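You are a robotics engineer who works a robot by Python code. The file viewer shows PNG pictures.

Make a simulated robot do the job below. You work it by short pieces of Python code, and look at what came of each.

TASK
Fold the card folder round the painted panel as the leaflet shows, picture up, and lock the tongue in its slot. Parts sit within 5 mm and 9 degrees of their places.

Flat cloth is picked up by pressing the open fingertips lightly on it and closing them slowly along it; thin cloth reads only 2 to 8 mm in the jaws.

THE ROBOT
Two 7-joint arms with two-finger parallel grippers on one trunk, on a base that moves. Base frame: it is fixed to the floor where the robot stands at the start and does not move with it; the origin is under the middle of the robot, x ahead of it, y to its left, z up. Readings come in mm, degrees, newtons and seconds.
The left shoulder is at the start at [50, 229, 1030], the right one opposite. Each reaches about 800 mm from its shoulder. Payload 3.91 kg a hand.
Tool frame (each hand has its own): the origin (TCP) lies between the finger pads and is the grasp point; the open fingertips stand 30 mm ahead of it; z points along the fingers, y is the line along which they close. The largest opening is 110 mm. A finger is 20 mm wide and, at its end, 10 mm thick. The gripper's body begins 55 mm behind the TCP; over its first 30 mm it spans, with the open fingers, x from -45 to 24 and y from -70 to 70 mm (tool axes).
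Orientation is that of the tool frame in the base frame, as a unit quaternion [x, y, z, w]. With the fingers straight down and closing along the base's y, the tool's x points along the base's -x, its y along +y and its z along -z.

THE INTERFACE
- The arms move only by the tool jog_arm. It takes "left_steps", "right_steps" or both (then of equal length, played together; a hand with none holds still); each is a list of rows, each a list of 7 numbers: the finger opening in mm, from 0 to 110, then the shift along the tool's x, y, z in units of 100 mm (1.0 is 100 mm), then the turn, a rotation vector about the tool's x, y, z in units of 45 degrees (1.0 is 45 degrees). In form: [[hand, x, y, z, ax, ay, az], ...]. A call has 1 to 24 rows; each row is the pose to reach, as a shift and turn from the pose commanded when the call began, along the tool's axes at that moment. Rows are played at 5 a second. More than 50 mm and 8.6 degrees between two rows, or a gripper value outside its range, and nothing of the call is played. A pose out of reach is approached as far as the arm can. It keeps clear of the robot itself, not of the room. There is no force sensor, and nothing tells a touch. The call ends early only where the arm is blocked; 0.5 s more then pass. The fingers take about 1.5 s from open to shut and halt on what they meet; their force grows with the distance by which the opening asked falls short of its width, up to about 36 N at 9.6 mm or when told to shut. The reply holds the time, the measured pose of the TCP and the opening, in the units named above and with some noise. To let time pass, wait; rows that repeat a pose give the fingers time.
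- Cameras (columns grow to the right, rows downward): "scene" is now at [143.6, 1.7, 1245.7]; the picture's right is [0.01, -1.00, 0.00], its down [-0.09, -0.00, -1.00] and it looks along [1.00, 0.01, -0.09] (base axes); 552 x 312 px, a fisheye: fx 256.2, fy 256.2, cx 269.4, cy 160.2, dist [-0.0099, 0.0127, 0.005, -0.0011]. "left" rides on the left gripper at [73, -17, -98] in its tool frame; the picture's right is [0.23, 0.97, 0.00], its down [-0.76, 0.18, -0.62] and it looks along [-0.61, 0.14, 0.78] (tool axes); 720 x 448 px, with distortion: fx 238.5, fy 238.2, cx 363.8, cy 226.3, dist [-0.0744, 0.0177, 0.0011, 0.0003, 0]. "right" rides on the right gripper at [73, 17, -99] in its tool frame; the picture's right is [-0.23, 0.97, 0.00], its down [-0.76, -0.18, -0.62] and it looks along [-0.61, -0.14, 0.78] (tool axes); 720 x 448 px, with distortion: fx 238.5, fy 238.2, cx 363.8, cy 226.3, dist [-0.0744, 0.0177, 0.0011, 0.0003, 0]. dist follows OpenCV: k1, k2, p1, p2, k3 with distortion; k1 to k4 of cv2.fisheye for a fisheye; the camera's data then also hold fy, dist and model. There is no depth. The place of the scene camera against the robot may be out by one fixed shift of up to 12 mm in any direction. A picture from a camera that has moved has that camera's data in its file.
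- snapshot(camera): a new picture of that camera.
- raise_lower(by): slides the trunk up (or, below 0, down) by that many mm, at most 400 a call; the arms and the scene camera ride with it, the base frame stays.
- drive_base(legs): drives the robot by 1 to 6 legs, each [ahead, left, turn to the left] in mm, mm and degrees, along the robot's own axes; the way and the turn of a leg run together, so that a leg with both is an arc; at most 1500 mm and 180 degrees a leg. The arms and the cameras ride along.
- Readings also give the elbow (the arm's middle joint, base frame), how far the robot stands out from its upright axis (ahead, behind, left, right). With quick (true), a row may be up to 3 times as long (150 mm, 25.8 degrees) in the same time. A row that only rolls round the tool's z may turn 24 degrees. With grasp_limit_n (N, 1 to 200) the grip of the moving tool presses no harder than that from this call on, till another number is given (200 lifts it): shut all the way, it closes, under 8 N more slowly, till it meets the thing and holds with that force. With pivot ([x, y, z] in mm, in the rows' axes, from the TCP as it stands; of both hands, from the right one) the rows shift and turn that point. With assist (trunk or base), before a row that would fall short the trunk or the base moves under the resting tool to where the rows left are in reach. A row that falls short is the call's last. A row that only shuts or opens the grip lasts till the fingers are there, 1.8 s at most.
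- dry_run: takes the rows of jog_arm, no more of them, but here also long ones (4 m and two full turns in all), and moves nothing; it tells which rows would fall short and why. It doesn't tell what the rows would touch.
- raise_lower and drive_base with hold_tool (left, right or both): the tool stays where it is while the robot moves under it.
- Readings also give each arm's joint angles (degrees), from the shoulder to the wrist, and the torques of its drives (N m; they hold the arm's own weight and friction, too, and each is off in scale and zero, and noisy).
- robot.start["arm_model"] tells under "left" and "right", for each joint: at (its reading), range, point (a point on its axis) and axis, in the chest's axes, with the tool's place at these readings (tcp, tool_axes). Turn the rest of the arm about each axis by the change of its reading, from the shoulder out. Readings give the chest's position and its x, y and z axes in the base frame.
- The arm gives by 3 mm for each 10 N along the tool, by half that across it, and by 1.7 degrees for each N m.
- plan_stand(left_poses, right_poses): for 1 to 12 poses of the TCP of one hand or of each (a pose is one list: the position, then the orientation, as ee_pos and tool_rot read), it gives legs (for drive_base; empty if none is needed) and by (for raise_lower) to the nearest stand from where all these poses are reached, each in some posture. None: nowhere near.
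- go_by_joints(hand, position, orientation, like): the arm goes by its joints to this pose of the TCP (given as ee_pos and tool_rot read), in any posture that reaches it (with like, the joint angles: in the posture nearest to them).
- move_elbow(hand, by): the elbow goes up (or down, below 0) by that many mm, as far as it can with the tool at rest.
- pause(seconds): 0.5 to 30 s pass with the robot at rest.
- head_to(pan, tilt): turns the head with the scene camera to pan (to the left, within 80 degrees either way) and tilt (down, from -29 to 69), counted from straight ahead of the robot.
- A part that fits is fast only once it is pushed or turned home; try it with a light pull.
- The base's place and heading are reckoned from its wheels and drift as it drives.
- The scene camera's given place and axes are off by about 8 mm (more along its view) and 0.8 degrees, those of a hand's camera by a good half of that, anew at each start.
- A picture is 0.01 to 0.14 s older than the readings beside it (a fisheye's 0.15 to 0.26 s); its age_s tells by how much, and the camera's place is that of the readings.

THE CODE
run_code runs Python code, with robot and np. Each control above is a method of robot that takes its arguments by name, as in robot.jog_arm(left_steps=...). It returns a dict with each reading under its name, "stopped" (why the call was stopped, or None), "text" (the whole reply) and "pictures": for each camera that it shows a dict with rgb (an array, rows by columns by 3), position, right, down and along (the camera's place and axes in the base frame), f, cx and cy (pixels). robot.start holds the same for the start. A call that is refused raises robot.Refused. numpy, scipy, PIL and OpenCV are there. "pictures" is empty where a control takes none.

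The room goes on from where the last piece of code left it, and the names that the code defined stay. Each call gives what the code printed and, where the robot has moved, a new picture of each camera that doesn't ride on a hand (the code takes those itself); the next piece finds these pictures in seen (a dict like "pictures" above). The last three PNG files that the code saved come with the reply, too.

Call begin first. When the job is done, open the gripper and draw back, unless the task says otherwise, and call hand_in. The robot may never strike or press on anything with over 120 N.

Request:
begin()

```text
The code runs in /workdir/runs/start0.
clock: 0.0
left_ee_pos: [505.2, 287.2, 1039.6]
left_tool_rot: [-0.001, 1.0, 0.001, 0.0]
left_gripper_width: 109.9
left_joint angles: [107.4, 44.4, -79.8, 77.7, -81.9, 114.3, -143.8]
left_joint torques: [13.65, -2.76, 4.57, -1.79, 0.22, -0.19, -0.16]
left_elbow: [275.2, 432.1, 1104.2]
right_ee_pos: [402.1, -105.6, 1038.7]
right_tool_rot: [-0.001, 1.0, 0.0, 0.0]
right_gripper_width: 110.2
right_joint angles: [102.1, 29.0, -67.8, 99.9, -73.3, 115.2, -103.3]
right_joint torques: [11.31, 0.03, 6.34, -1.13, -0.01, 0.0, -0.04]
right_elbow: [323.2, -363.8, 1096.7]
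trunk travel left (down, up): [-250.0, 253.0]
robot x, y, heading: [-0.8, 2.9, -0.1]
stands out: [552.0, 295.0, 498.0, 431.0]
chest position: [0.9, -0.2, 1031.4]
chest axes: [[1.0, 0.0, 0.0], [0.0, 1.0, 0.0], [0.0, 0.0, 1.0]]
head pan, tilt: [0.8, 5.4]
at 0 s; pictures: scene
```

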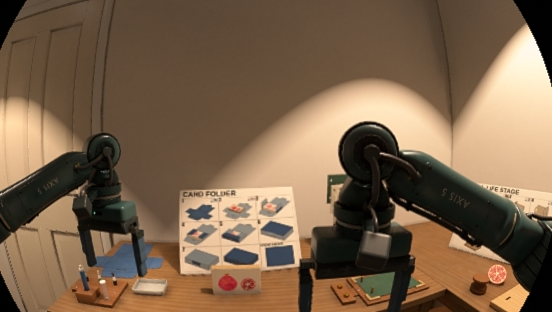

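```python
from PIL import Image
import cv2
print(robot.start.keys())
print(robot.start['arm_model'])
r=robot.head_to(pan=0,tilt=35)
print(r['text'])
def save(p,name,s=1):
    im=Image.fromarray(p['rgb'])
    if s!=1: im=im.resize((int(im.width*s),int(im.height*s)),Image.LANCZOS)
    im.save(name)
P={}
for c in ['scene','left','right']:
    r=robot.snapshot(camera=c); P[c]=r['pictures'][c]; save(P[c],c+'.png',2)
    print({k:v for k,v in P[c].items() if k!='rgb'})
```

```text
dict_keys(['stopped', 'text', 'clock', 'left_ee_pos', 'left_tool_rot', 'left_gripper_width', 'left_joint angles', 'left_joint torques', 'left_elbow', 'right_ee_pos', 'right_tool_rot', 'right_gripper_width', 'right_joint angles', 'right_joint torques', 'right_elbow', 'trunk travel left (down, up)', 'robot x, y, heading', 'stands out', 'chest position', 'chest axes', 'head pan, tilt', 'pictures', 'arm_model'])
{'left': {'at': [107.39, 44.45, -79.81, 77.74, -81.88, 114.31, -143.76], 'range': [[-66.0, 170.0], [-23.0, 147.0], [-147.0, 147.0], [2.0, 144.0], [-164.0, 164.0], [-115.0, 115.0], [-172.0, 172.0]], 'point': [[50.0, 164.6, 0.0], [50.0, 229.0, 0.0], [113.4, 294.1, 19.8], [273.3, 432.0, 73.6], [354.7, 397.1, 115.7], [504.7, 287.3, 199.7], [504.7, 287.3, 144.7]], 'axis': [[0.0, -1.0, 0.0], [-0.2989, 0.0, 0.9543], [-0.6812, -0.7003, -0.2134], [0.4124, -0.1263, -0.9022], [-0.7357, 0.5379, -0.4116], [0.5902, 0.8073, 0.0002], [-0.0001, -0.0002, 1.0]], 'slides': [False, False, False, False, False, False, False], 'tcp': [504.8, 287.4, 9.7], 'tool_axes': [[-1.0, -0.0013, -0.0001], [-0.0013, 1.0, 0.0002], [0.0001, 0.0002, -1.0]]}, 'right': {'at': [102.1, 29.04, -67.82, 99.86, -73.3, 115.16, -103.32], 'range': [[-66.0, 170.0], [-23.0, 147.0], [-147.0, 147.0], [2.0, 144.0], [-164.0, 164.0], [-115.0, 115.0], [-172.0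, 172.0]], 'point': [[50.0, -164.6, 0.0], [50.0, -229.0, 0.0], [129.5, -274.1, 17.0], [322.2, -363.3, 66.1], [360.3, -285.5, 112.1], [402.9, -105.8, 198.8], [402.9, -105.8, 143.8]], 'axis': [[0.0, -1.0, 0.0], [0.2096, 0.0, -0.9778], [0.8549, -0.4854, 0.1833], [-0.3733, -0.3301, 0.867], [0.2085, 0.8808, 0.4252], [-0.9731, 0.2304, 0.0001], [-0.0001, 0.0, -1.0]], 'slides': [False, False, False, False, False, False, False], 'tcp': [402.8, -105.8, 8.8], 'tool_axes': [[-1.0, 0.0, 0.0001], [0.0, 1.0, 0.0], [-0.0001, 0.0, -1.0]]}}
clock: 1.3
left_ee_pos: [505.1, 287.2, 1039.6]
left_tool_rot: [-0.001, 1.0, 0.001, 0.0]
left_gripper_width: 109.9
left_joint angles: [107.4, 44.4, -79.8, 77.7, -81.9, 114.3, -143.8]
left_joint torques: [13.59, -2.42, 5.11, -1.88, 0.17, -0.23, -0.12]
left_elbow: [275.2, 432.1, 1104.2]
right_ee_pos: [402.1, -105.6, 1038.7]
right_tool_rot: [-0.001, 1.0, 0.0, 0.0]
right_gripper_width: 110.2
right_joint angles: [102.1, 29.0, -67.8, 99.9, -73.3, 115.2, -103.3]
right_joint torques: [11.29, 0.06, 6.17, -1.18, 0.01, -0.01, -0.05]
right_elbow: [323.2, -363.8, 1096.7]
trunk travel left (down, up): [-250.0, 253.0]
robot x, y, heading: [-0.8, 2.9, -0.1]
stands out: [552.0, 295.0, 498.0, 431.0]
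chest position: [0.9, -0.2, 1031.4]
chest axes: [[1.0, 0.0, 0.0], [0.0, 1.0, 0.0], [0.0, 0.0, 1.0]]
head pan, tilt: [0.1, 35.0]
{'position': array([1.3580e+02, 2.0000e-01, 1.1872e+03]), 'right': array([ 0.0013, -1.    ,  0.    ]), 'down': array([-5.741e-01, -8.000e-04, -8.188e-01]), 'along': array([ 0.8188,  0.0011, -0.5741]), 'f': 256.2, 'cx': 269.4, 'cy': 160.2, 'fy': 256.2, 'dist': array([-0.0099,  0.0127,  0.005 , -0.0011]), 'model': 'fisheye', 'age_s': 0.221}
{'position': array([ 430.2,  269.7, 1137.7]), 'right': array([-0.2288,  0.9734,  0.0012]), 'down': array([0.762 , 0.1784, 0.6225]), 'along': array([ 0.6058,  0.1434, -0.7826]), 'f': 238.5, 'cx': 363.8, 'cy': 226.3, 'fy': 238.2, 'dist': array([-0.0744,  0.0177,  0.0011,  0.0003,  0.    ]), 'model': 'radial', 'age_s': 0.042}
{'position': array([ 330.4,  -88.7, 1137.8]), 'right': array([2.282e-01, 9.736e-01, 7.000e-04]), 'down': array([ 0.7617, -0.179 ,  0.6227]), 'along': array([ 0.6064, -0.1415, -0.7824]), 'f': 238.5, 'cx': 363.8, 'cy': 226.3, 'fy': 238.2, 'dist': array([-0.0744,  0.0177,  0.0011,  0.0003,  0.    ]), 'model': 'radial', 'age_s': 0.029}
at 1 s; pictures: scene, scene.png, left.png, right.png
```

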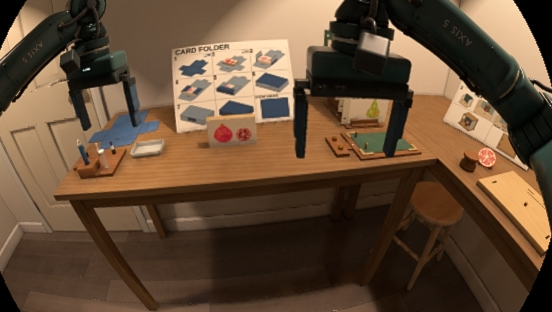

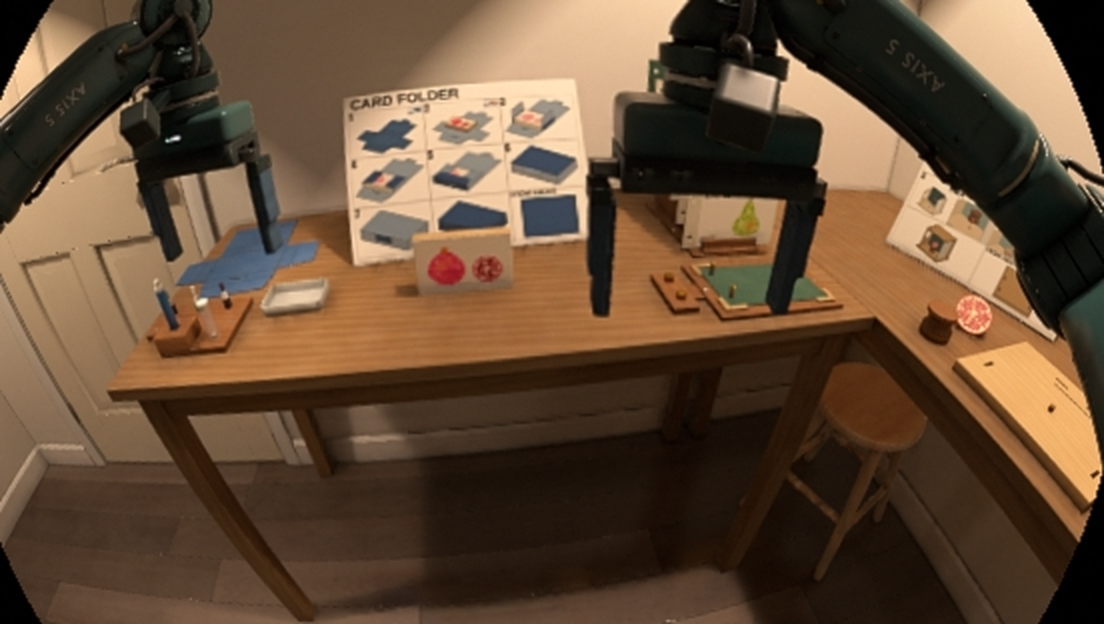

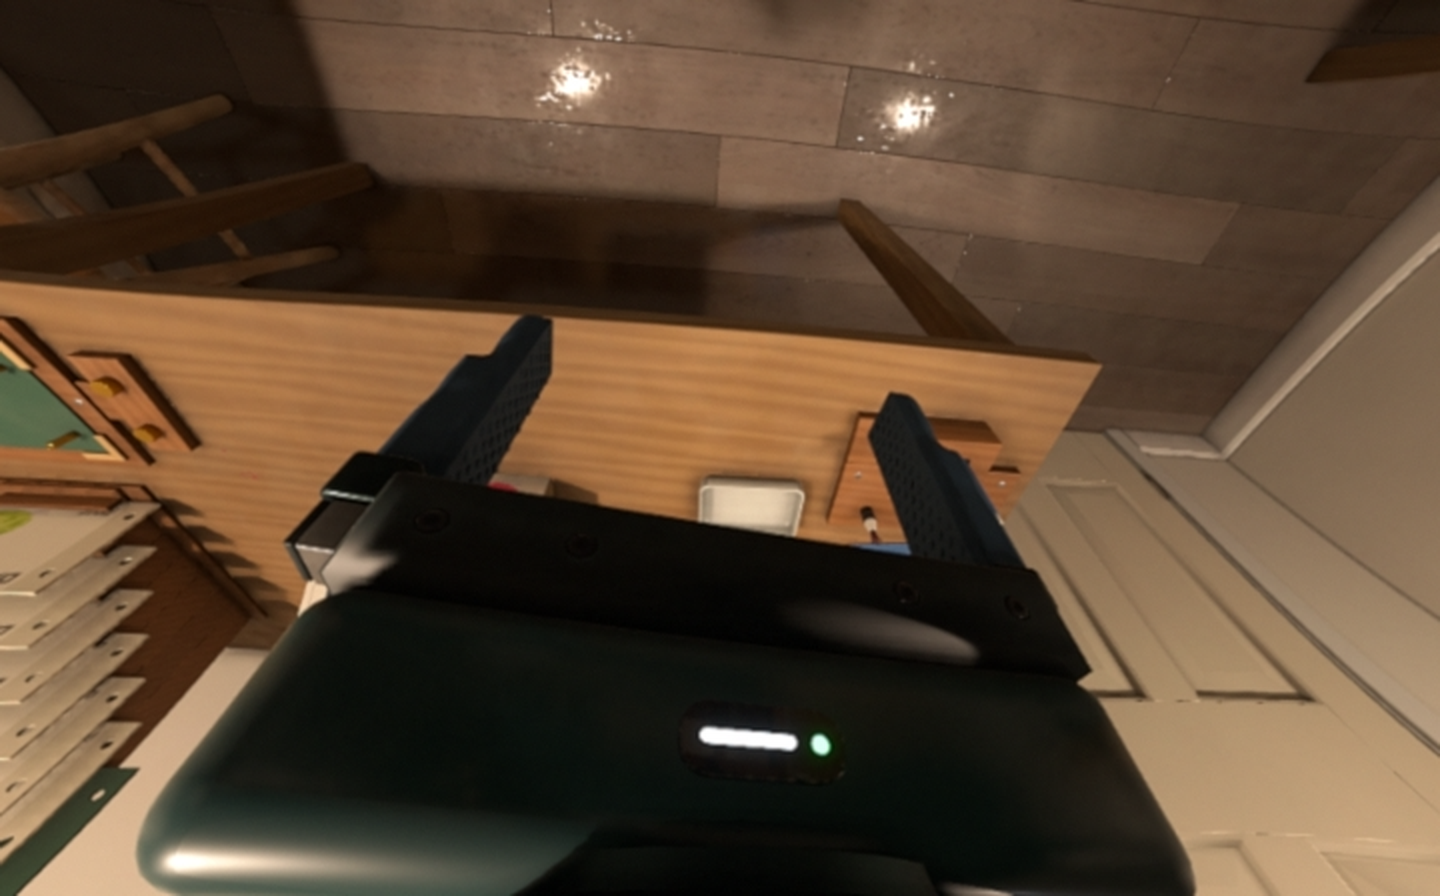

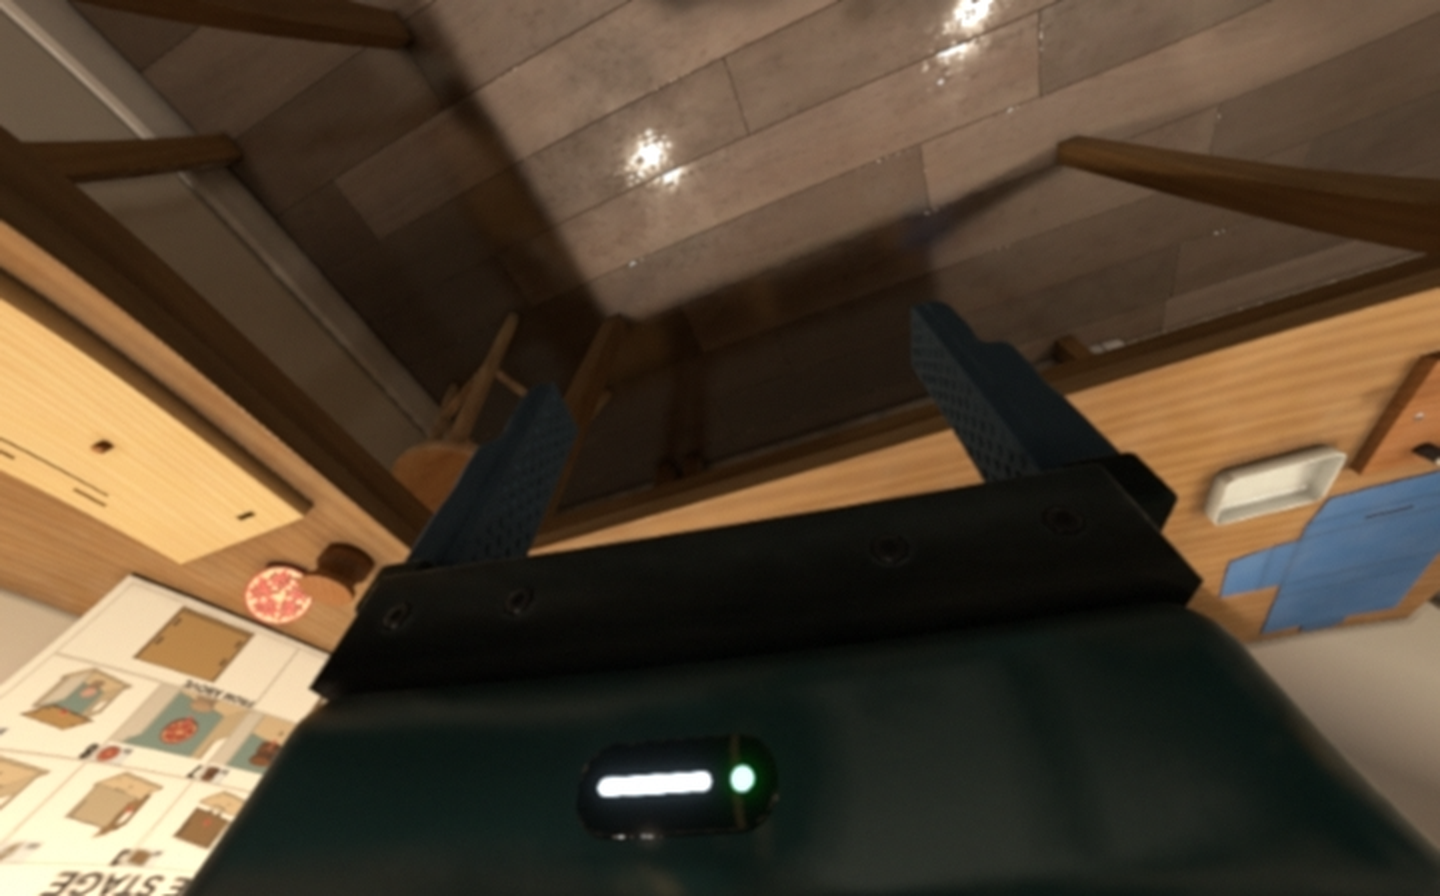

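```python
from scipy.spatial.transform import Rotation as Rot
np.set_printoptions(precision=1,suppress=True)
def ray(p,u,v):
    K=np.array([[p['f'],0,p['cx']],[0,p['fy'],p['cy']],[0,0,1.]])
    pt=np.array([[[u,v]]],float)
    if p['model']=='fisheye': n=cv2.fisheye.undistortPoints(pt,K,np.array(p['dist'],float))[0,0]
    else: n=cv2.undistortPointsIter(pt,K,np.array(p['dist'],float),None,None,(3,100,1e-9))[0,0]
    d=n[0]*p['right']+n[1]*p['down']+p['along']
    return p['position'],d/np.linalg.norm(d)
def proj(p,X):
    X=np.atleast_2d(np.array(X,float))-p['position']
    c=np.stack([X@p['right'],X@p['down'],X@p['along']],1)
    d=np.array(p['dist'],float)
    if p['model']=='fisheye':
        r=np.hypot(c[:,0],c[:,1]); th=np.arctan2(r,c[:,2])
        td=th*(1+d[0]*th**2+d[1]*th**4+d[2]*th**6+d[3]*th**8)
        x=td*c[:,0]/np.maximum(r,1e-9); y=td*c[:,1]/np.maximum(r,1e-9)
    else:
        z=np.maximum(c[:,2],1e-3)
        a=c[:,0]/z;b=c[:,1]/z; r2=a*a+b*b
        k=1+d[0]*r2+d[1]*r2**2+d[4]*r2**3
        x=a*k+2*d[2]*a*b+d[3]*(r2+2*a*a); y=b*k+d[2]*(r2+2*b*b)+2*d[3]*a*b
        x[c[:,2]<=1]=1e3
    return np.stack([p['f']*x+p['cx'],p['fy']*y+p['cy']],1)
def onz(p,u,v,z):
    o,d=ray(p,u,v); return o+d*(z-o[2])/d[2]
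def tri(obs):
    A=np.zeros((3,3));b=np.zeros(3);rs=[]
    for p,u,v in obs:
        o,d=ray(p,u,v);M=np.eye(3)-np.outer(d,d);A+=M;b+=M@o;rs.append((M,o))
    X=np.linalg.solve(A,b)
    return X,[round(float(np.linalg.norm(M@(X-o))),1) for M,o in rs]
print(tri([(P['scene'],110/2,387/2),(P['left'],1101/2,365/2)]))
print(tri([(P['scene'],265/2,311/2),(P['left'],803/2,484/2),(P['right'],1345/2,452/2)]))
for n,(u,v) in dict(corner=(110,387),cornerR=(870,318),panL=(420,295),panR=(513,289),leafL=(355,266),leafR=(585,241),foldL=(178,283),foldR=(318,248),foldfar=(297,220),back=(340,212)).items():
    print(n,onz(P['scene'],u/2,v/2,750),onz(P['scene'],u/2,v/2,800))
```

```text
(array([534.9, 620.4, 789.1]), [0.5, 0.5])
(array([700.5, 404.3, 815.2]), [6.4, 0.5, 6.8])
corner [574.1 682.2 750. ] [524.  604.2 800. ]
cornerR [ 767.4 -579.3  750. ] [ 695.2 -513.   800. ]
panL [831.4 195.2 750. ] [751.8 172.9 800. ]
panR [848.6  43.3 750. ] [767.1  38.3 800. ]
leafL [934.9 342.6 750. ] [843.5 303.4 800. ]
leafR [1027.1  -88.   750. ] [925.2 -77.9 800. ]
foldL [892.6 744.4 750. ] [806.  659.3 800. ]
foldR [1016.4  452.5  750. ] [915.7 400.8 800. ]
foldfar [1171.1  571.9  750. ] [1052.7  506.5  800. ]
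back [1203.6  470.   750. ] [1081.5  416.3  800. ]
at 1 s; pictures: none, as the robot has not moved
```

```python
from scipy.spatial.transform import Slerp
ST={}
def upd(r):
    ST['r']=r
    return r
upd(r)
def meas(h):
    r=ST['r']; return np.array(r[h+'_ee_pos'],float),Rot.from_quat(r[h+'_tool_rot'])
CMD={}
def sync(h=None):
    for k in ([h] if h else ['left','right']):
        p,R=meas(k); CMD[k]=[p,R,CMD[k][2] if k in CMD else 110.]
sync()
DOWN=Rot.from_quat([0,1,0,0])
def ori(yaw=0,pitch=0,roll=0):
    # yaw about base z; pitch: fingers tip toward the heading (yaw); roll about tool z
    return Rot.from_euler('z',yaw,degrees=True)*Rot.from_euler('y',-pitch,degrees=True)*DOWN*Rot.from_euler('z',roll,degrees=True)
def interp(a,b,step,astep,n=None):
    if n is None:
        n=max(1,int(np.ceil(max(np.linalg.norm(b[0]-a[0])/step,np.degrees((a[1].inv()*b[1]).magnitude())/astep)-1e-6)))
    rv=(a[1].inv()*b[1]).as_rotvec()
    return [[a[0]+(b[0]-a[0])*t,a[1]*Rot.from_rotvec(rv*t),b[2]] for t in np.arange(1,n+1)/n]
def rows(h,poses):
    p0,R0,_=CMD[h]
    return [[float(g)]+list(map(float,R0.inv().apply(p-p0)/100))+list(map(float,np.degrees((R0.inv()*R).as_rotvec())/45)) for p,R,g in poses]
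def brief(r,hs=('left','right')):
    for h in hs:
        p,R=meas(h)
        print(h,'pos',p,'err',p-CMD[h][0],'rot err',np.degrees((R*CMD[h][1].inv()).as_rotvec()),'w',r[h+'_gripper_width'],'q',r[h+'_joint angles'])
    if r['stopped']: print('STOPPED',r['stopped'])
def play(paths,quiet=False,**kw):
    n=len(next(iter(paths.values())))
    for i in range(0,n,24):
        args={h+'_steps':rows(h,ps[i:i+24]) for h,ps in paths.items()}
        r=upd(robot.jog_arm(**args,**kw))
        for h,ps in paths.items(): CMD[h]=list(ps[i:i+24][-1])
        if r['stopped']:
            print(r['text']); brief(r,paths.keys())
            for h in paths: sync(h)
            raise RuntimeError('stopped: '+str(r['stopped']))
    if not quiet: brief(r,paths.keys())
    return r
def tgt(h,p=None,R=None,g=None,base=None):
    c=base or CMD[h]
    return [c[0] if p is None else np.array(p,float),c[1] if R is None else R,c[2] if g is None else g]
def move(h,p=None,R=None,g=None,step=35,astep=7,quiet=False,**kw):
    return play({h:interp(CMD[h],tgt(h,p,R,g),step,astep)},quiet=quiet,**kw)
def dry(h,p,R):
    a=CMD[h]; ps=interp(a,tgt(h,p,R),100,20)
    r=robot.dry_run(**{h+'_steps':rows(h,ps)}); print(r['text']); return r
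def snap(c,name=None,s=2,rot=False):
    r=upd(robot.snapshot(camera=c)); p=r['pictures'][c]
    if name:
        im=Image.fromarray(p['rgb']).resize((int(p['rgb'].shape[1]*s),int(p['rgb'].shape[0]*s)),Image.LANCZOS)
        if rot: im=im.rotate(180)
        im.save(name+'.png')
    return p
def view(p,name,target,fov=60,W=1200,H=900,up=(0,0,1)):
    # re-render picture as a pinhole view towards target
    a=np.array(target,float)-p['position'];a/=np.linalg.norm(a)
    rr=np.cross(a,up);rr/=np.linalg.norm(rr);dd=np.cross(a,rr)
    f=W/2/np.tan(np.radians(fov/2))
    u,v=np.meshgrid(np.arange(W)-W/2,np.arange(H)-H/2)
    X=p['position']+1000*(a+u.reshape(-1,1)/f*rr+v.reshape(-1,1)/f*dd)
    m=proj(p,X).astype(np.float32).reshape(H,W,2)
    im=cv2.remap(p['rgb'],m[...,0],m[...,1],cv2.INTER_CUBIC)
    if name: Image.fromarray(im).save(name+'.png')
    return dict(rgb=im,position=p['position'],right=rr,down=dd,along=a,f=f,fy=f,cx=W/2,cy=H/2,dist=np.zeros(5),model='radial')
dry('right',[660,60,1040],ori(0,45))
dry('left',[680,200,1040],ori(0,45))
view(P['scene'],'v',[900,120,900],fov=45)
```

```text
Traceback (most recent call last):
  File "code3", line 14, in <module>
    sync()
    ~~~~^^
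  File "code3", line 13, in sync
    p,R=meas(k); CMD[k]=[p,R,CMD[k][2] if k in CMD else 110.]
        ~~~~^^^
  File "code3", line 9, in meas
    r=ST['r']; return np.array(r[h+'_ee_pos'],float),Rot.from_quat(r[h+'_tool_rot'])
                               ~^^^^^^^^^^^^^
KeyError: 'left_ee_pos'
at 1 s; pictures: none, as the robot has not moved
```

```python
print(r.keys())
def upd(r):
    if 'left_ee_pos' in r: ST['r']=r
    return r
upd(robot.start)
CMD={}
sync()
DOWN=Rot.from_quat([0,1,0,0])
def ori(yaw=0,pitch=0,roll=0):
    # yaw about base z; pitch: fingers tip toward the heading (yaw); roll about tool z
    return Rot.from_euler('z',yaw,degrees=True)*Rot.from_euler('y',-pitch,degrees=True)*DOWN*Rot.from_euler('z',roll,degrees=True)
def interp(a,b,step,astep,n=None):
    if n is None:
        n=max(1,int(np.ceil(max(np.linalg.norm(b[0]-a[0])/step,np.degrees((a[1].inv()*b[1]).magnitude())/astep)-1e-6)))
    rv=(a[1].inv()*b[1]).as_rotvec()
    return [[a[0]+(b[0]-a[0])*t,a[1]*Rot.from_rotvec(rv*t),b[2]] for t in np.arange(1,n+1)/n]
def rows(h,poses):
    p0,R0,_=CMD[h]
    return [[float(g)]+list(map(float,R0.inv().apply(p-p0)/100))+list(map(float,np.degrees((R0.inv()*R).as_rotvec())/45)) for p,R,g in poses]
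def brief(r,hs=('left','right')):
    for h in hs:
        p,R=meas(h)
        print(h,'pos',p,'err',p-CMD[h][0],'rot err',np.degrees((R*CMD[h][1].inv()).as_rotvec()),'w',r[h+'_gripper_width'],'q',r[h+'_joint angles'])
    if r['stopped']: print('STOPPED',r['stopped'])
def play(paths,quiet=False,**kw):
    n=len(next(iter(paths.values())))
    for i in range(0,n,24):
        args={h+'_steps':rows(h,ps[i:i+24]) for h,ps in paths.items()}
        r=upd(robot.jog_arm(**args,**kw))
        for h,ps in paths.items(): CMD[h]=list(ps[i:i+24][-1])
        if r['stopped']:
            print(r['text']); brief(r,paths.keys())
            for h in paths: sync(h)
            raise RuntimeError('stopped: '+str(r['stopped']))
    if not quiet: brief(r,paths.keys())
    return r
def tgt(h,p=None,R=None,g=None,base=None):
    c=base or CMD[h]
    return [c[0] if p is None else np.array(p,float),c[1] if R is None else R,c[2] if g is None else g]
def move(h,p=None,R=None,g=None,step=35,astep=7,quiet=False,**kw):
    return play({h:interp(CMD[h],tgt(h,p,R,g),step,astep)},quiet=quiet,**kw)
def dry(h,p,R):
    a=CMD[h]; ps=interp(a,tgt(h,p,R),100,20)
    r=robot.dry_run(**{h+'_steps':rows(h,ps)}); print(r['text']); return r
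def snap(c,name=None,s=2,rot=False):
    r=upd(robot.snapshot(camera=c)); p=r['pictures'][c]
    if name:
        im=Image.fromarray(p['rgb']).resize((int(p['rgb'].shape[1]*s),int(p['rgb'].shape[0]*s)),Image.LANCZOS)
        if rot: im=im.rotate(180)
        im.save(name+'.png')
    return p
def view(p,name,target,fov=60,W=1200,H=900,up=(0,0,1)):
    # re-render picture as a pinhole view towards target
    a=np.array(target,float)-p['position'];a/=np.linalg.norm(a)
    rr=np.cross(a,up);rr/=np.linalg.norm(rr);dd=np.cross(a,rr)
    f=W/2/np.tan(np.radians(fov/2))
    u,v=np.meshgrid(np.arange(W)-W/2,np.arange(H)-H/2)
    X=p['position']+1000*(a+u.reshape(-1,1)/f*rr+v.reshape(-1,1)/f*dd)
    m=proj(p,X).astype(np.float32).reshape(H,W,2)
    im=cv2.remap(p['rgb'],m[...,0],m[...,1],cv2.INTER_CUBIC)
    if name: Image.fromarray(im).save(name+'.png')
    return dict(rgb=im,position=p['position'],right=rr,down=dd,along=a,f=f,fy=f,cx=W/2,cy=H/2,dist=np.zeros(5),model='radial')
print(ori(0,45).apply([0,0,1]))
r=dry('right',[660,60,1040],ori(0,45)); print(r.keys())
dry('left',[680,200,1040],ori(0,45))
view(P['scene'],'v',[900,120,900],fov=45)
```

```text
dict_keys(['stopped', 'text', 'taken', 'pictures'])
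[ 0.7  0.  -0.7]
every row is in reach
dict_keys(['stopped', 'text', 'every row is in reach', 'pictures'])
every row is in reach
at 1 s; pictures: scene, v.png
```

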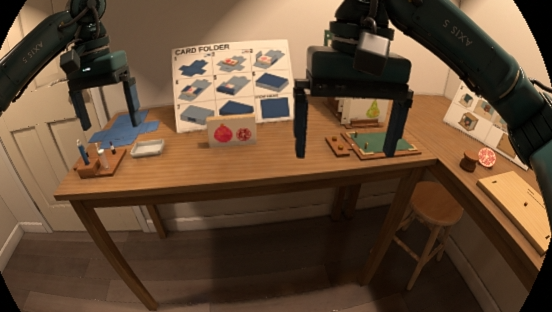

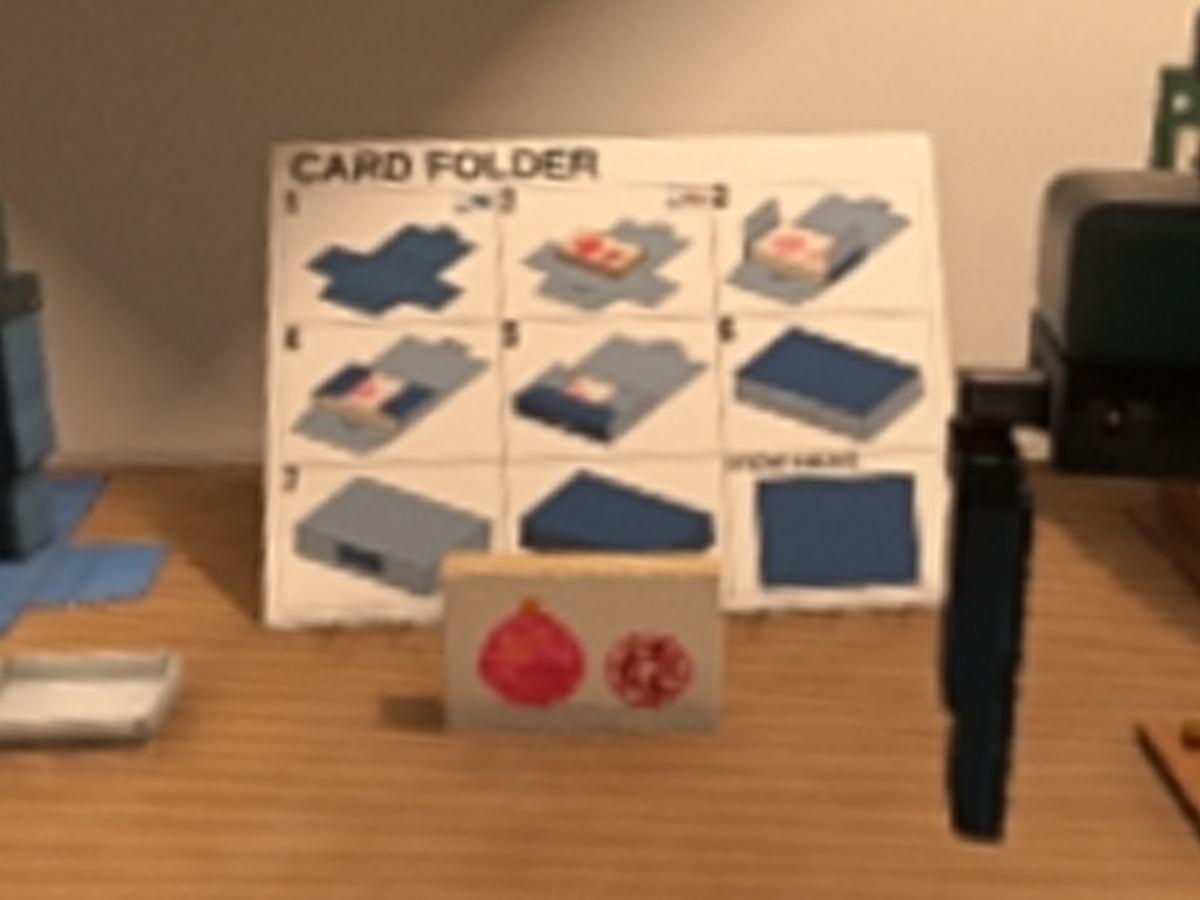

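```python
move('left',[730,180,1030],ori(0,50))
L1=snap('left','left',2,rot=True)
print(L1['position'])
view(L1,'v',[930,130,920],fov=80,W=1400,H=1000);
```

```text
left pos [ 730.4  180.9 1030.1] err [0.4 0.9 0.1] rot err [ 0.1 -0.1  0.2] w 109.9 q [101.5, 23.9, -87.2, 59.2, -115.6, 61.6, -139.0]
[ 607.   161.7 1036.9]
at 3 s; pictures: scene, left.png, v.png
```

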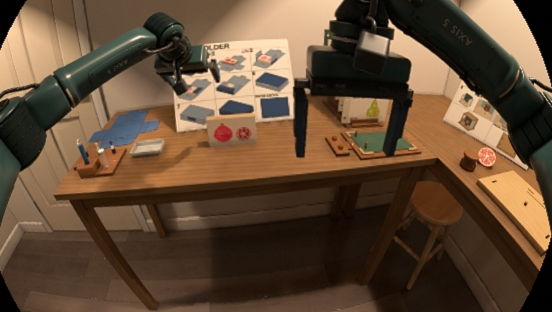

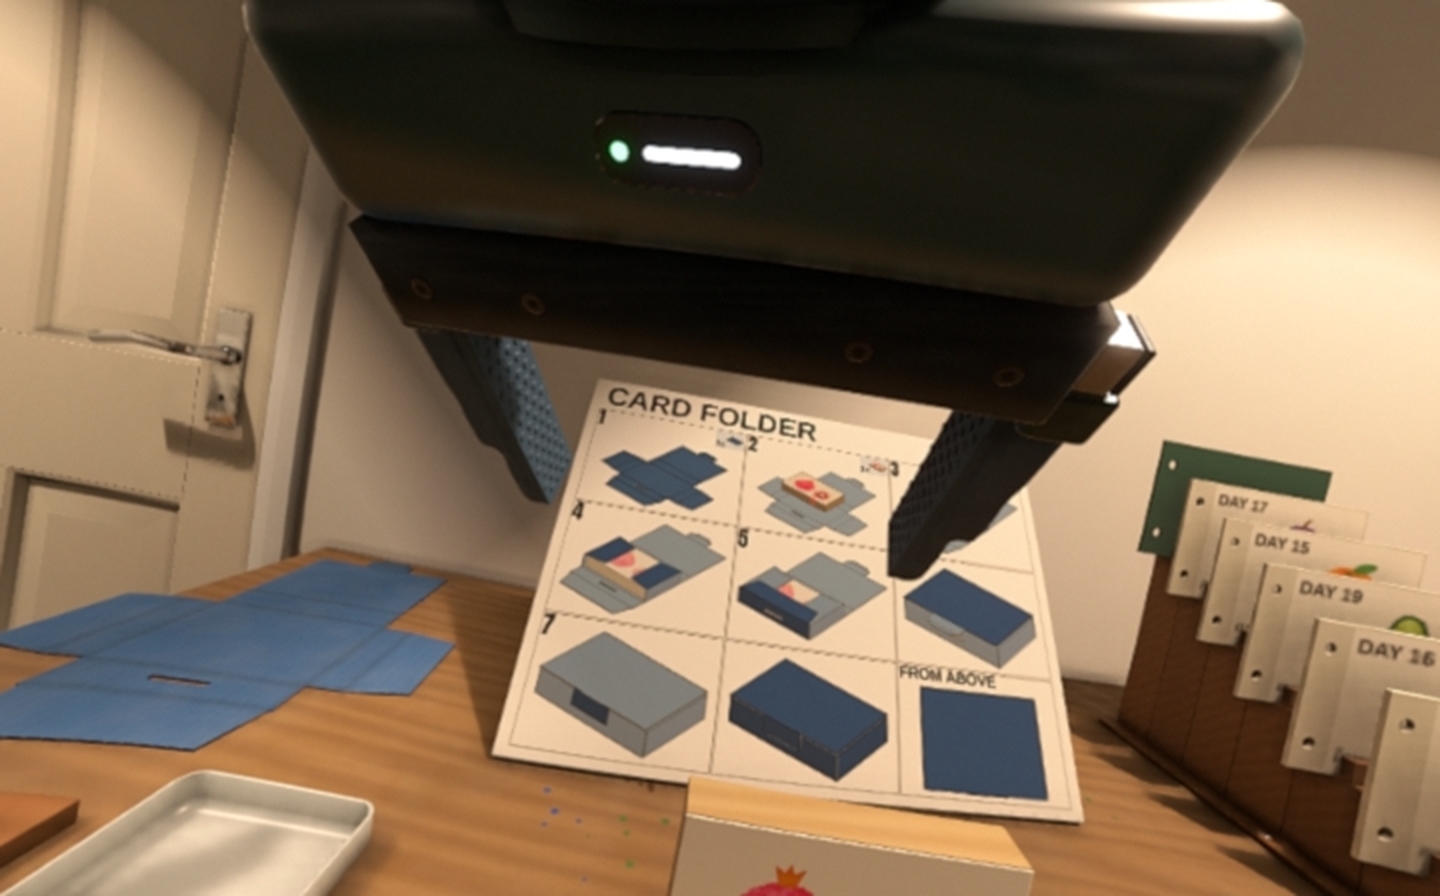

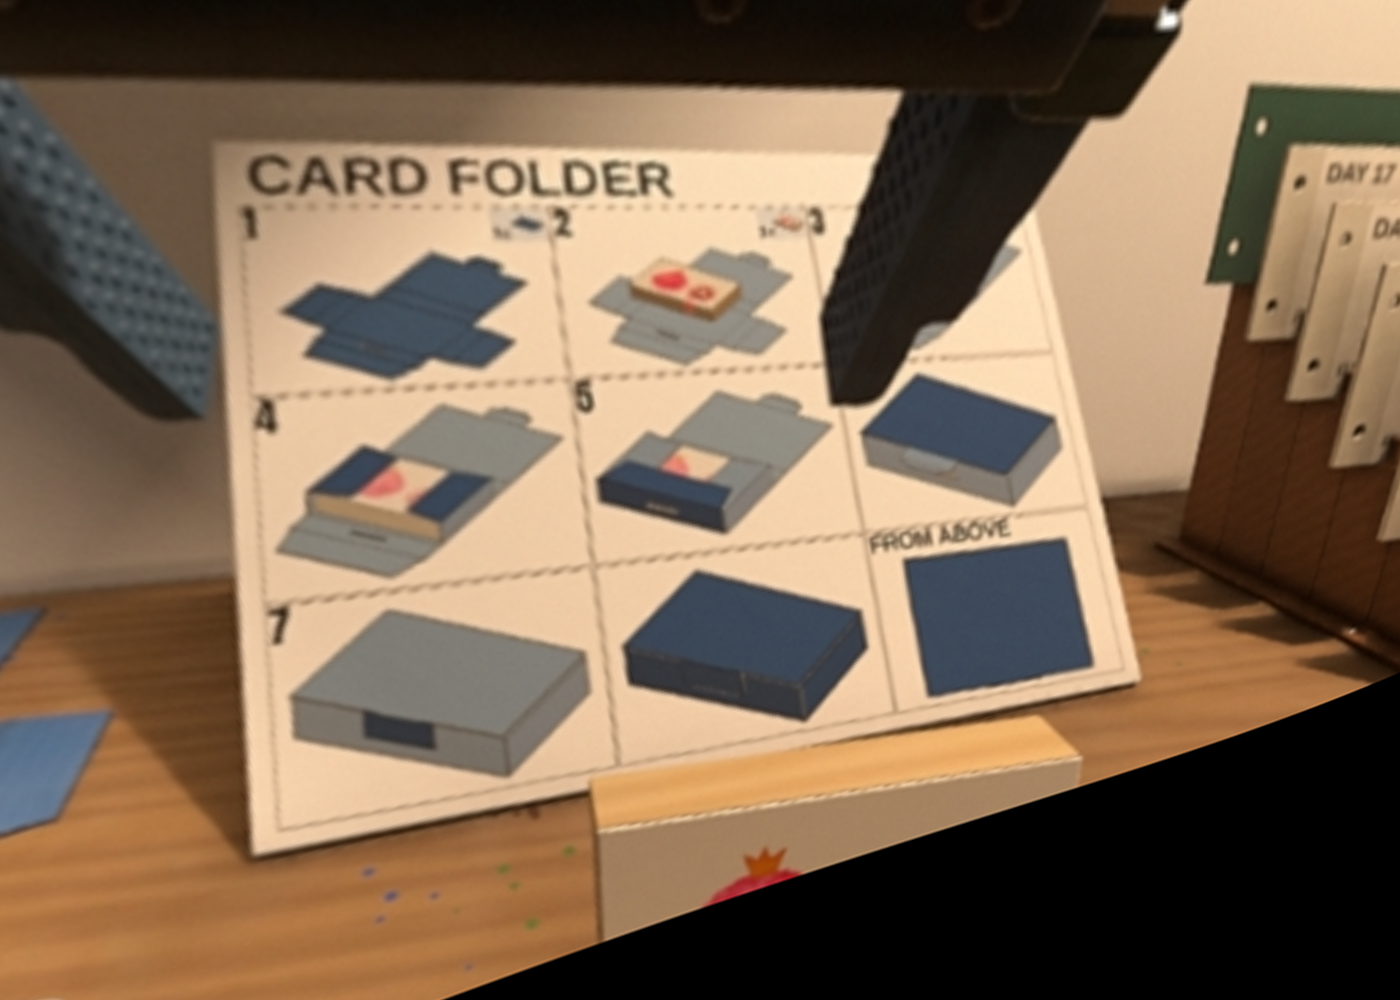

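```python
def ur(u,v,s=2): return (720-u/s-0.5,448-v/s-0.5)
S0=P['scene']
print('leaf TL',tri([(S0,343/2,96/2),(L1,*ur(599,379))]))
print('leaf BL',tri([(S0,355/2,266/2),(L1,*ur(492,753))]))
print('leaf BR',tri([(S0,587/2,240/2),(L1,*ur(1083,821))]))
print('pan TL',tri([(S0,414/2,241/2),(L1,*ur(687,814))]))
print('pan TR',tri([(S0,511/2,235/2),(L1,*ur(1031,871))]))
print('fold',tri([(S0,320/2,242/2),(L1,*ur(455,643))]))
print('fold',tri([(S0,298/2,220/2),(L1,*ur(445,580))]))
r=upd(robot.head_to(pan=0,tilt=69)); snap('scene','scene');
```

```text
leaf TL (array([ 991.5,  329.6, 1058. ]), [7.1, 7.1])
leaf BL (array([941.4, 343.7, 746.1]), [1.7, 1.7])
leaf BR (array([934.5, -84.2, 807.9]), [9.7, 9.7])
pan TL (array([789.7, 175.9, 872.5]), [5.9, 5.9])
pan TR (array([791.3,  37.7, 881.8]), [6.7, 6.7])
fold (array([1094.1,  487. ,  729.6]), [4.5, 4.5])
fold (array([1186.2,  578.8,  752. ]), [8.4, 8.4])
at 5 s; pictures: scene, scene.png
```

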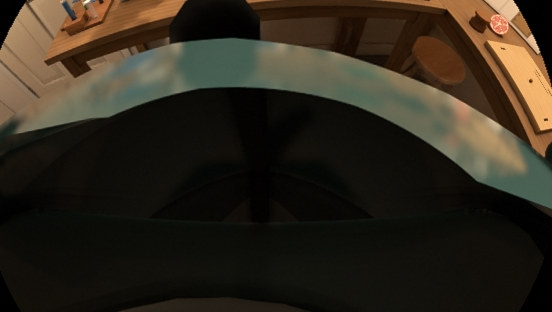

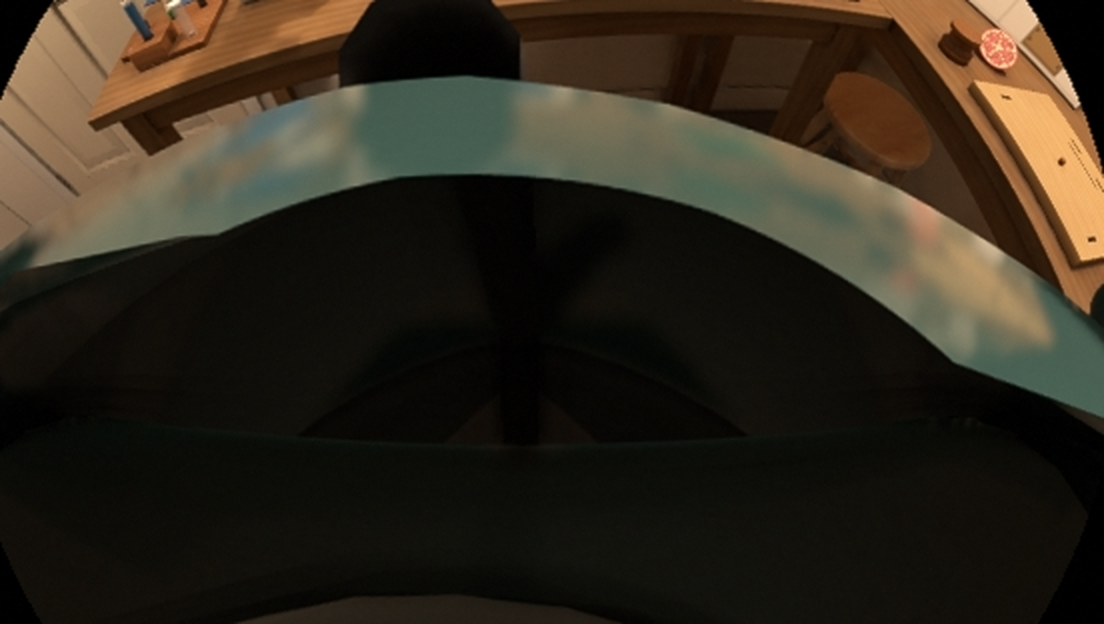

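```python
r=upd(robot.head_to(pan=45,tilt=35)); S1=snap('scene','scene')
move('left',[780,110,1000],ori(-5,50))
L2=snap('left','left',2,rot=True)
view(L2,'v',[930,110,920],fov=85,W=1400,H=1000);
```

```text
left pos [779.6 108.7 998.9] err [-0.4 -1.3 -1.1] rot err [-0.1  0.2  0. ] w 109.9 q [97.7, 3.2, -84.6, 27.3, -109.9, 52.8, -155.8]
at 7 s; pictures: scene, scene.png, left.png, v.png
```

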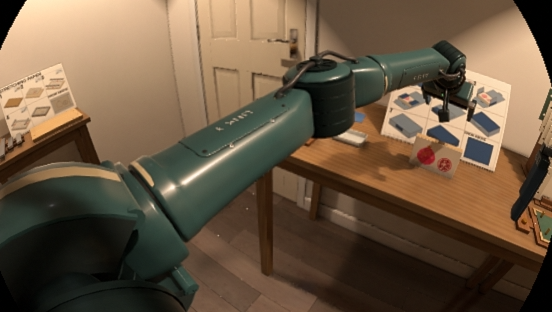

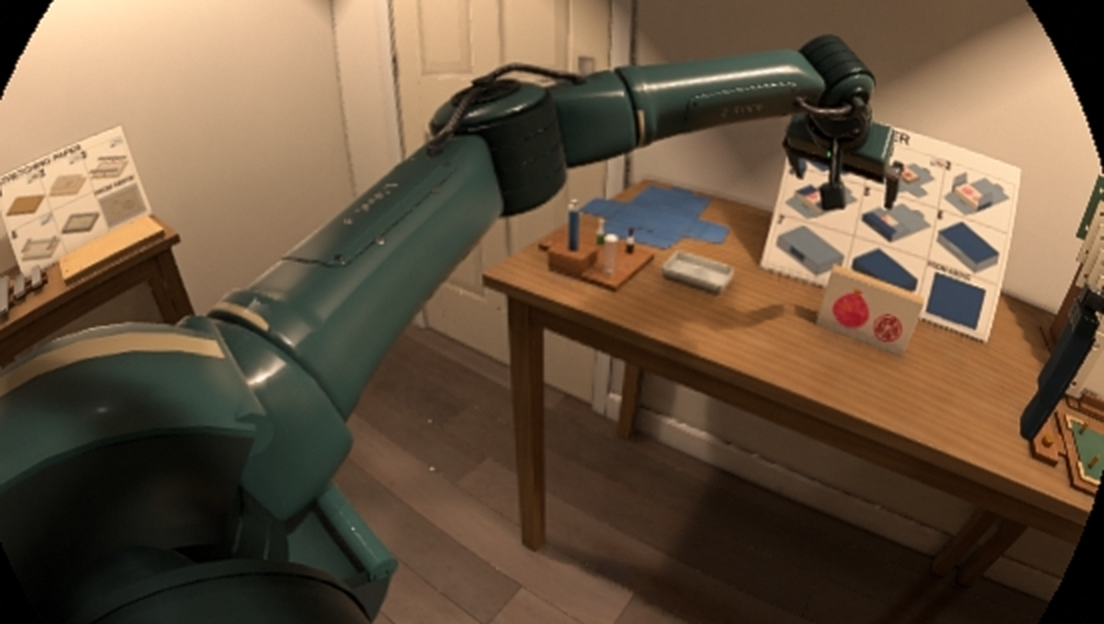

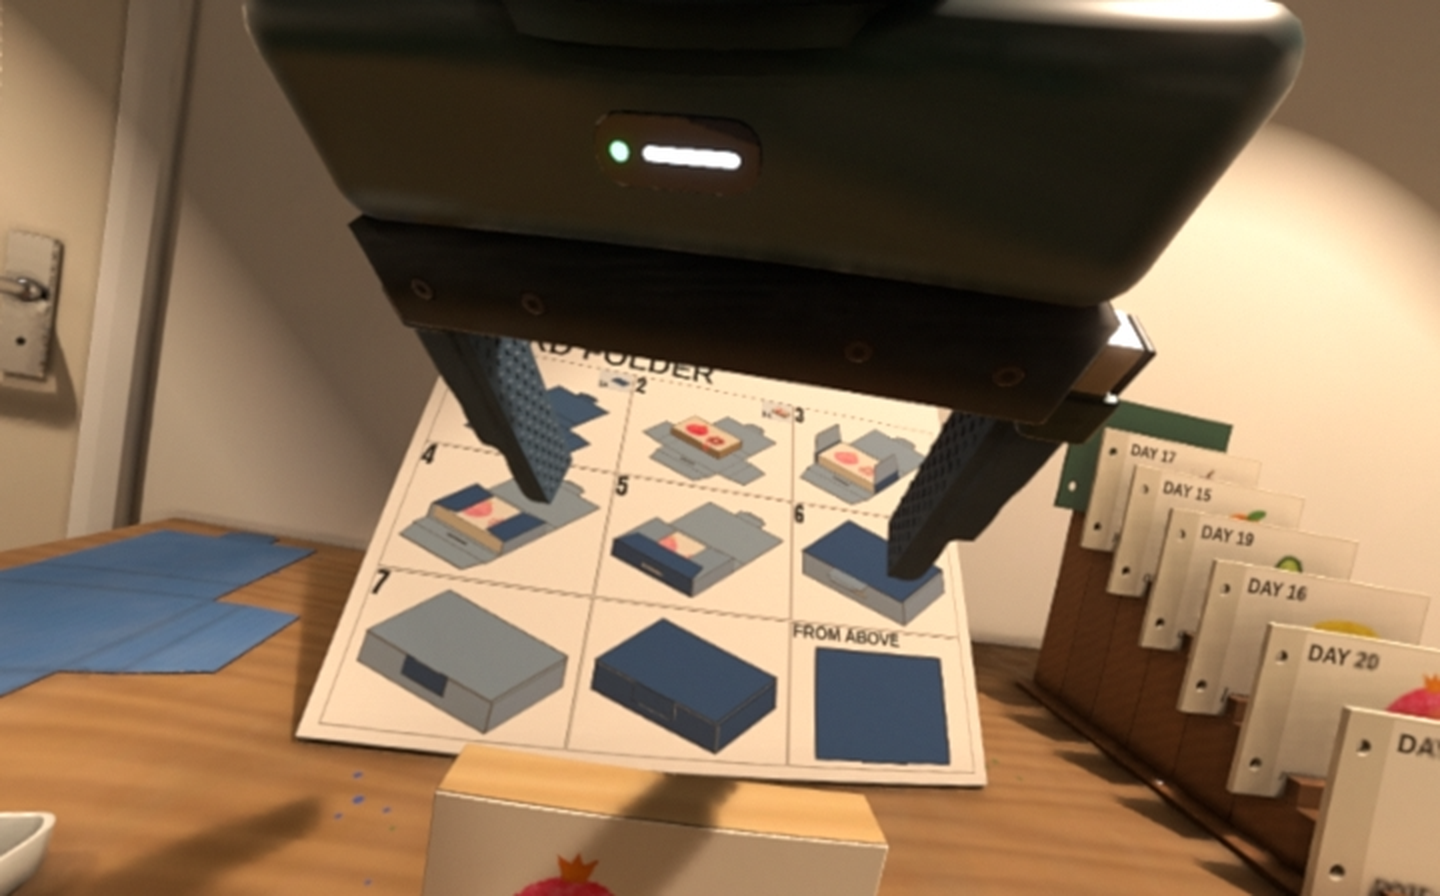

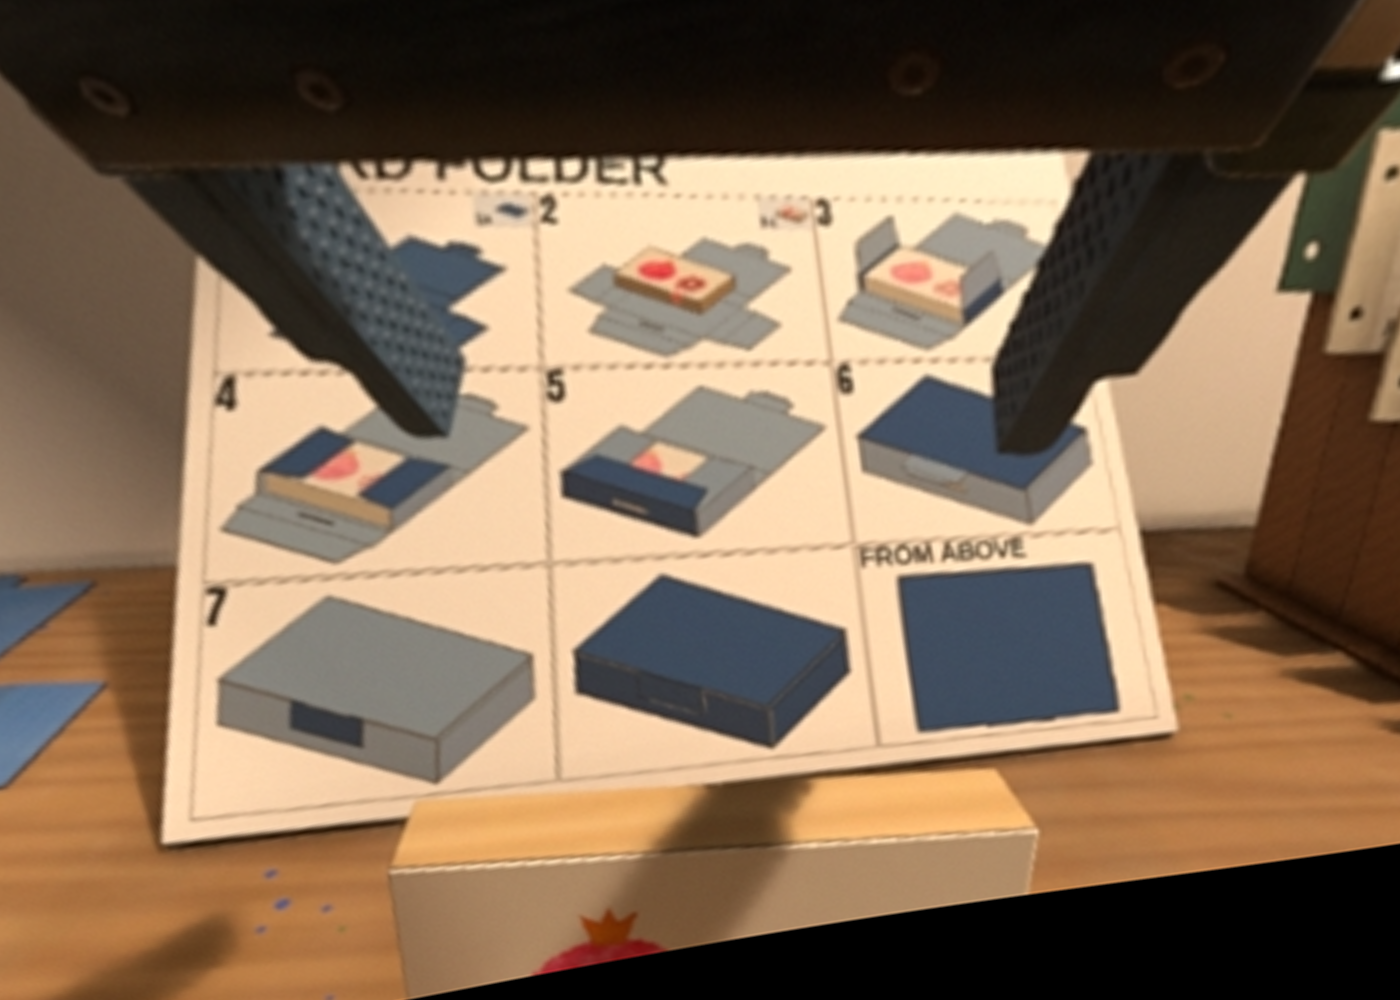

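```python
print('leaf TL?')
print('leaf BL',tri([(L2,*ur(296,738)),(L1,*ur(492,753)),(S1,760/2,266/2)]))
print('leaf BR',tri([(L2,*ur(986,785)),(L1,*ur(1083,821)),(S1,988/2,340/2)]))
print('pan TL',tri([(L2,*ur(436,792)),(L1,*ur(687,814))]))
print('pan TR',tri([(L2,*ur(887,846)),(L1,*ur(1031,871))]))
print('pan TLb',tri([(L2,*ur(464,745)),(L1,*ur(690,778))]))
print('pan TRb',tri([(L2,*ur(866,796)),(L1,*ur(1004,826))]))
move('left',[560,300,1060],ori(0,20))
move('right',[420,-200,1060],ori(0,-25))
R1=snap('right','right',2,rot=True)
print(ST['r']['stands out'])
```

```text
leaf TL?
leaf BL (array([894. , 319.7, 787.1]), [0.9, 3.1, 2.7])
leaf BR (array([950.9, -97.6, 810.8]), [1.8, 3.2, 4.4])
pan TL (array([782.8, 170.9, 884.1]), [0.5, 0.5])
pan TR (array([811. ,  24.1, 874.4]), [0.3, 0.3])
pan TLb (array([801.9, 173.5, 885.1]), [0.9, 0.9])
pan TRb (array([830.5,  27.2, 877.2]), [0.1, 0.1])
left pos [ 558.   301.1 1060.8] err [-2.   1.1  0.8] rot err [-0.1 -0.4 -0.2] w 109.9 q [109.8, 47.0, -81.5, 79.4, -91.8, 97.9, -147.9]
right pos [ 419.8 -200.1 1060.4] err [-0.2 -0.1  0.4] rot err [0.2 0.1 0.1] w 110.2 q [126.6, 33.9, -109.9, 79.3, -42.6, 115.4, -132.8]
[582.0, 295.0, 507.0, 458.0]
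at 11 s; pictures: scene, right.png
```

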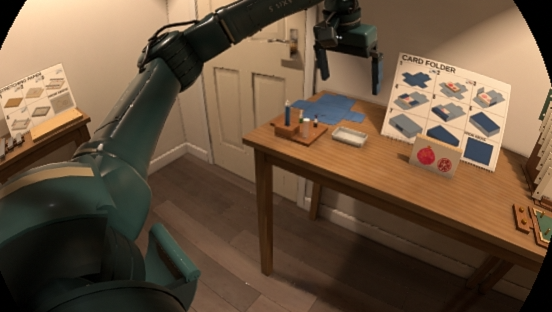

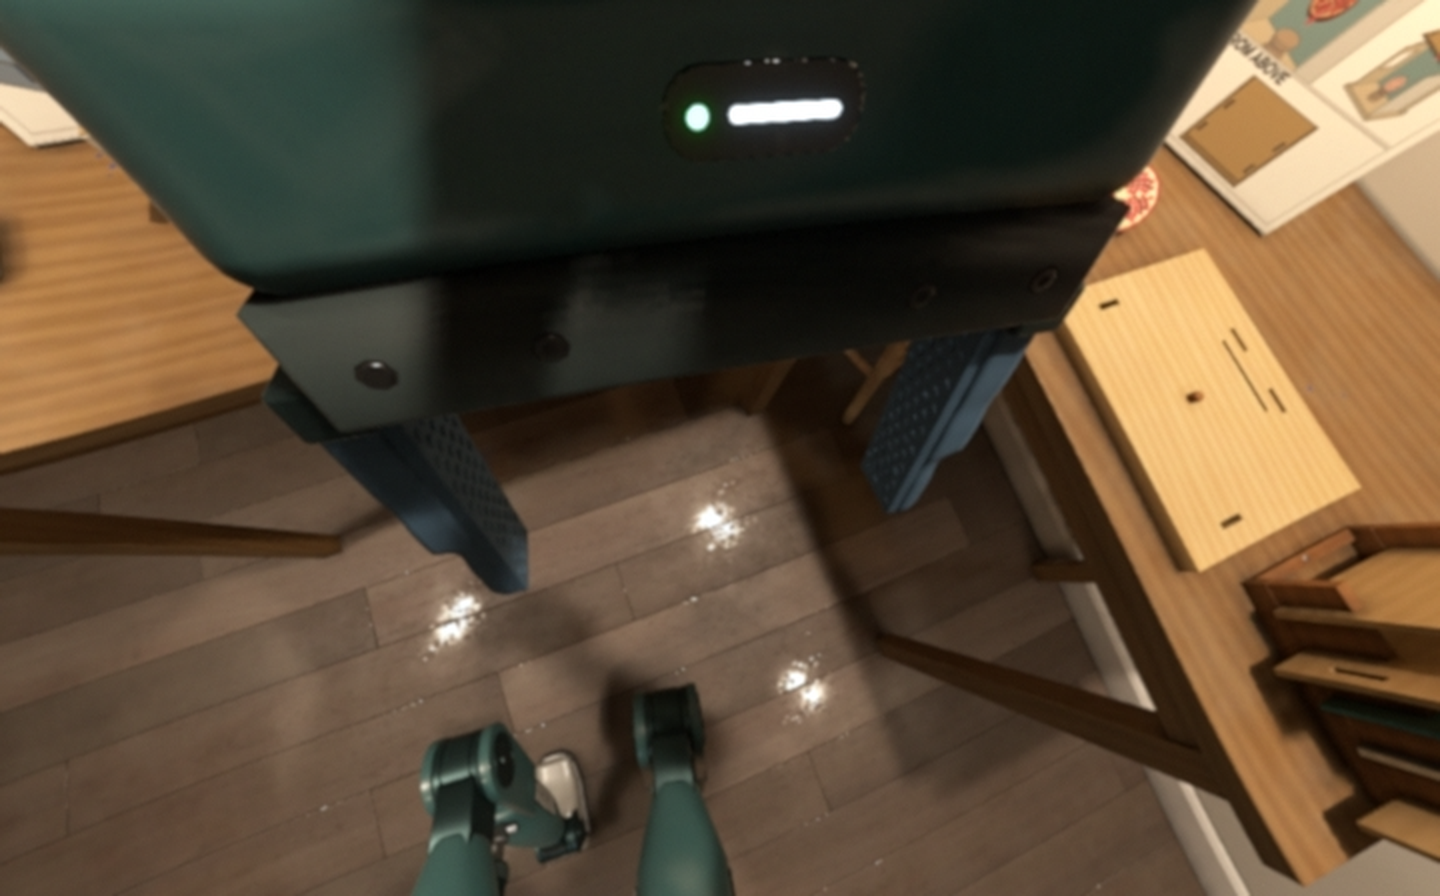

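```python
print('leg foot',onz(S1,535/2,548/2,0))
print('knee',onz(R1,*ur(465,735),450),onz(R1,*ur(665,690),450))
move('right',[380,-250,1060],ori(0,0),quiet=True)
move('left',[400,380,1030],ori(90,0),quiet=True)
move('left',[330,400,1030],ori(170,0),quiet=True)
move('left',[230,400,980],ori(240,15))
B1=snap('left','left',2,rot=True)
view(B1,'v',[100,0,750],fov=90,W=1200,H=1000);print(B1['position'])
```

```text
leg foot [570.8 556.1   0. ]
knee [218.  131.8 450. ] [ 218.4 -147.3  450. ]
left pos [ 304.1  398.7 1015.1] err [74.1 -1.3 35.1] rot err [  4.7 -10.5 -50.6] w 109.9 q [167.8, 82.7, -137.5, 114.0, -65.2, 115.6, 42.7]
[ 378.9  430.2 1108.4]
at 19 s; pictures: scene, left.png, v.png
```

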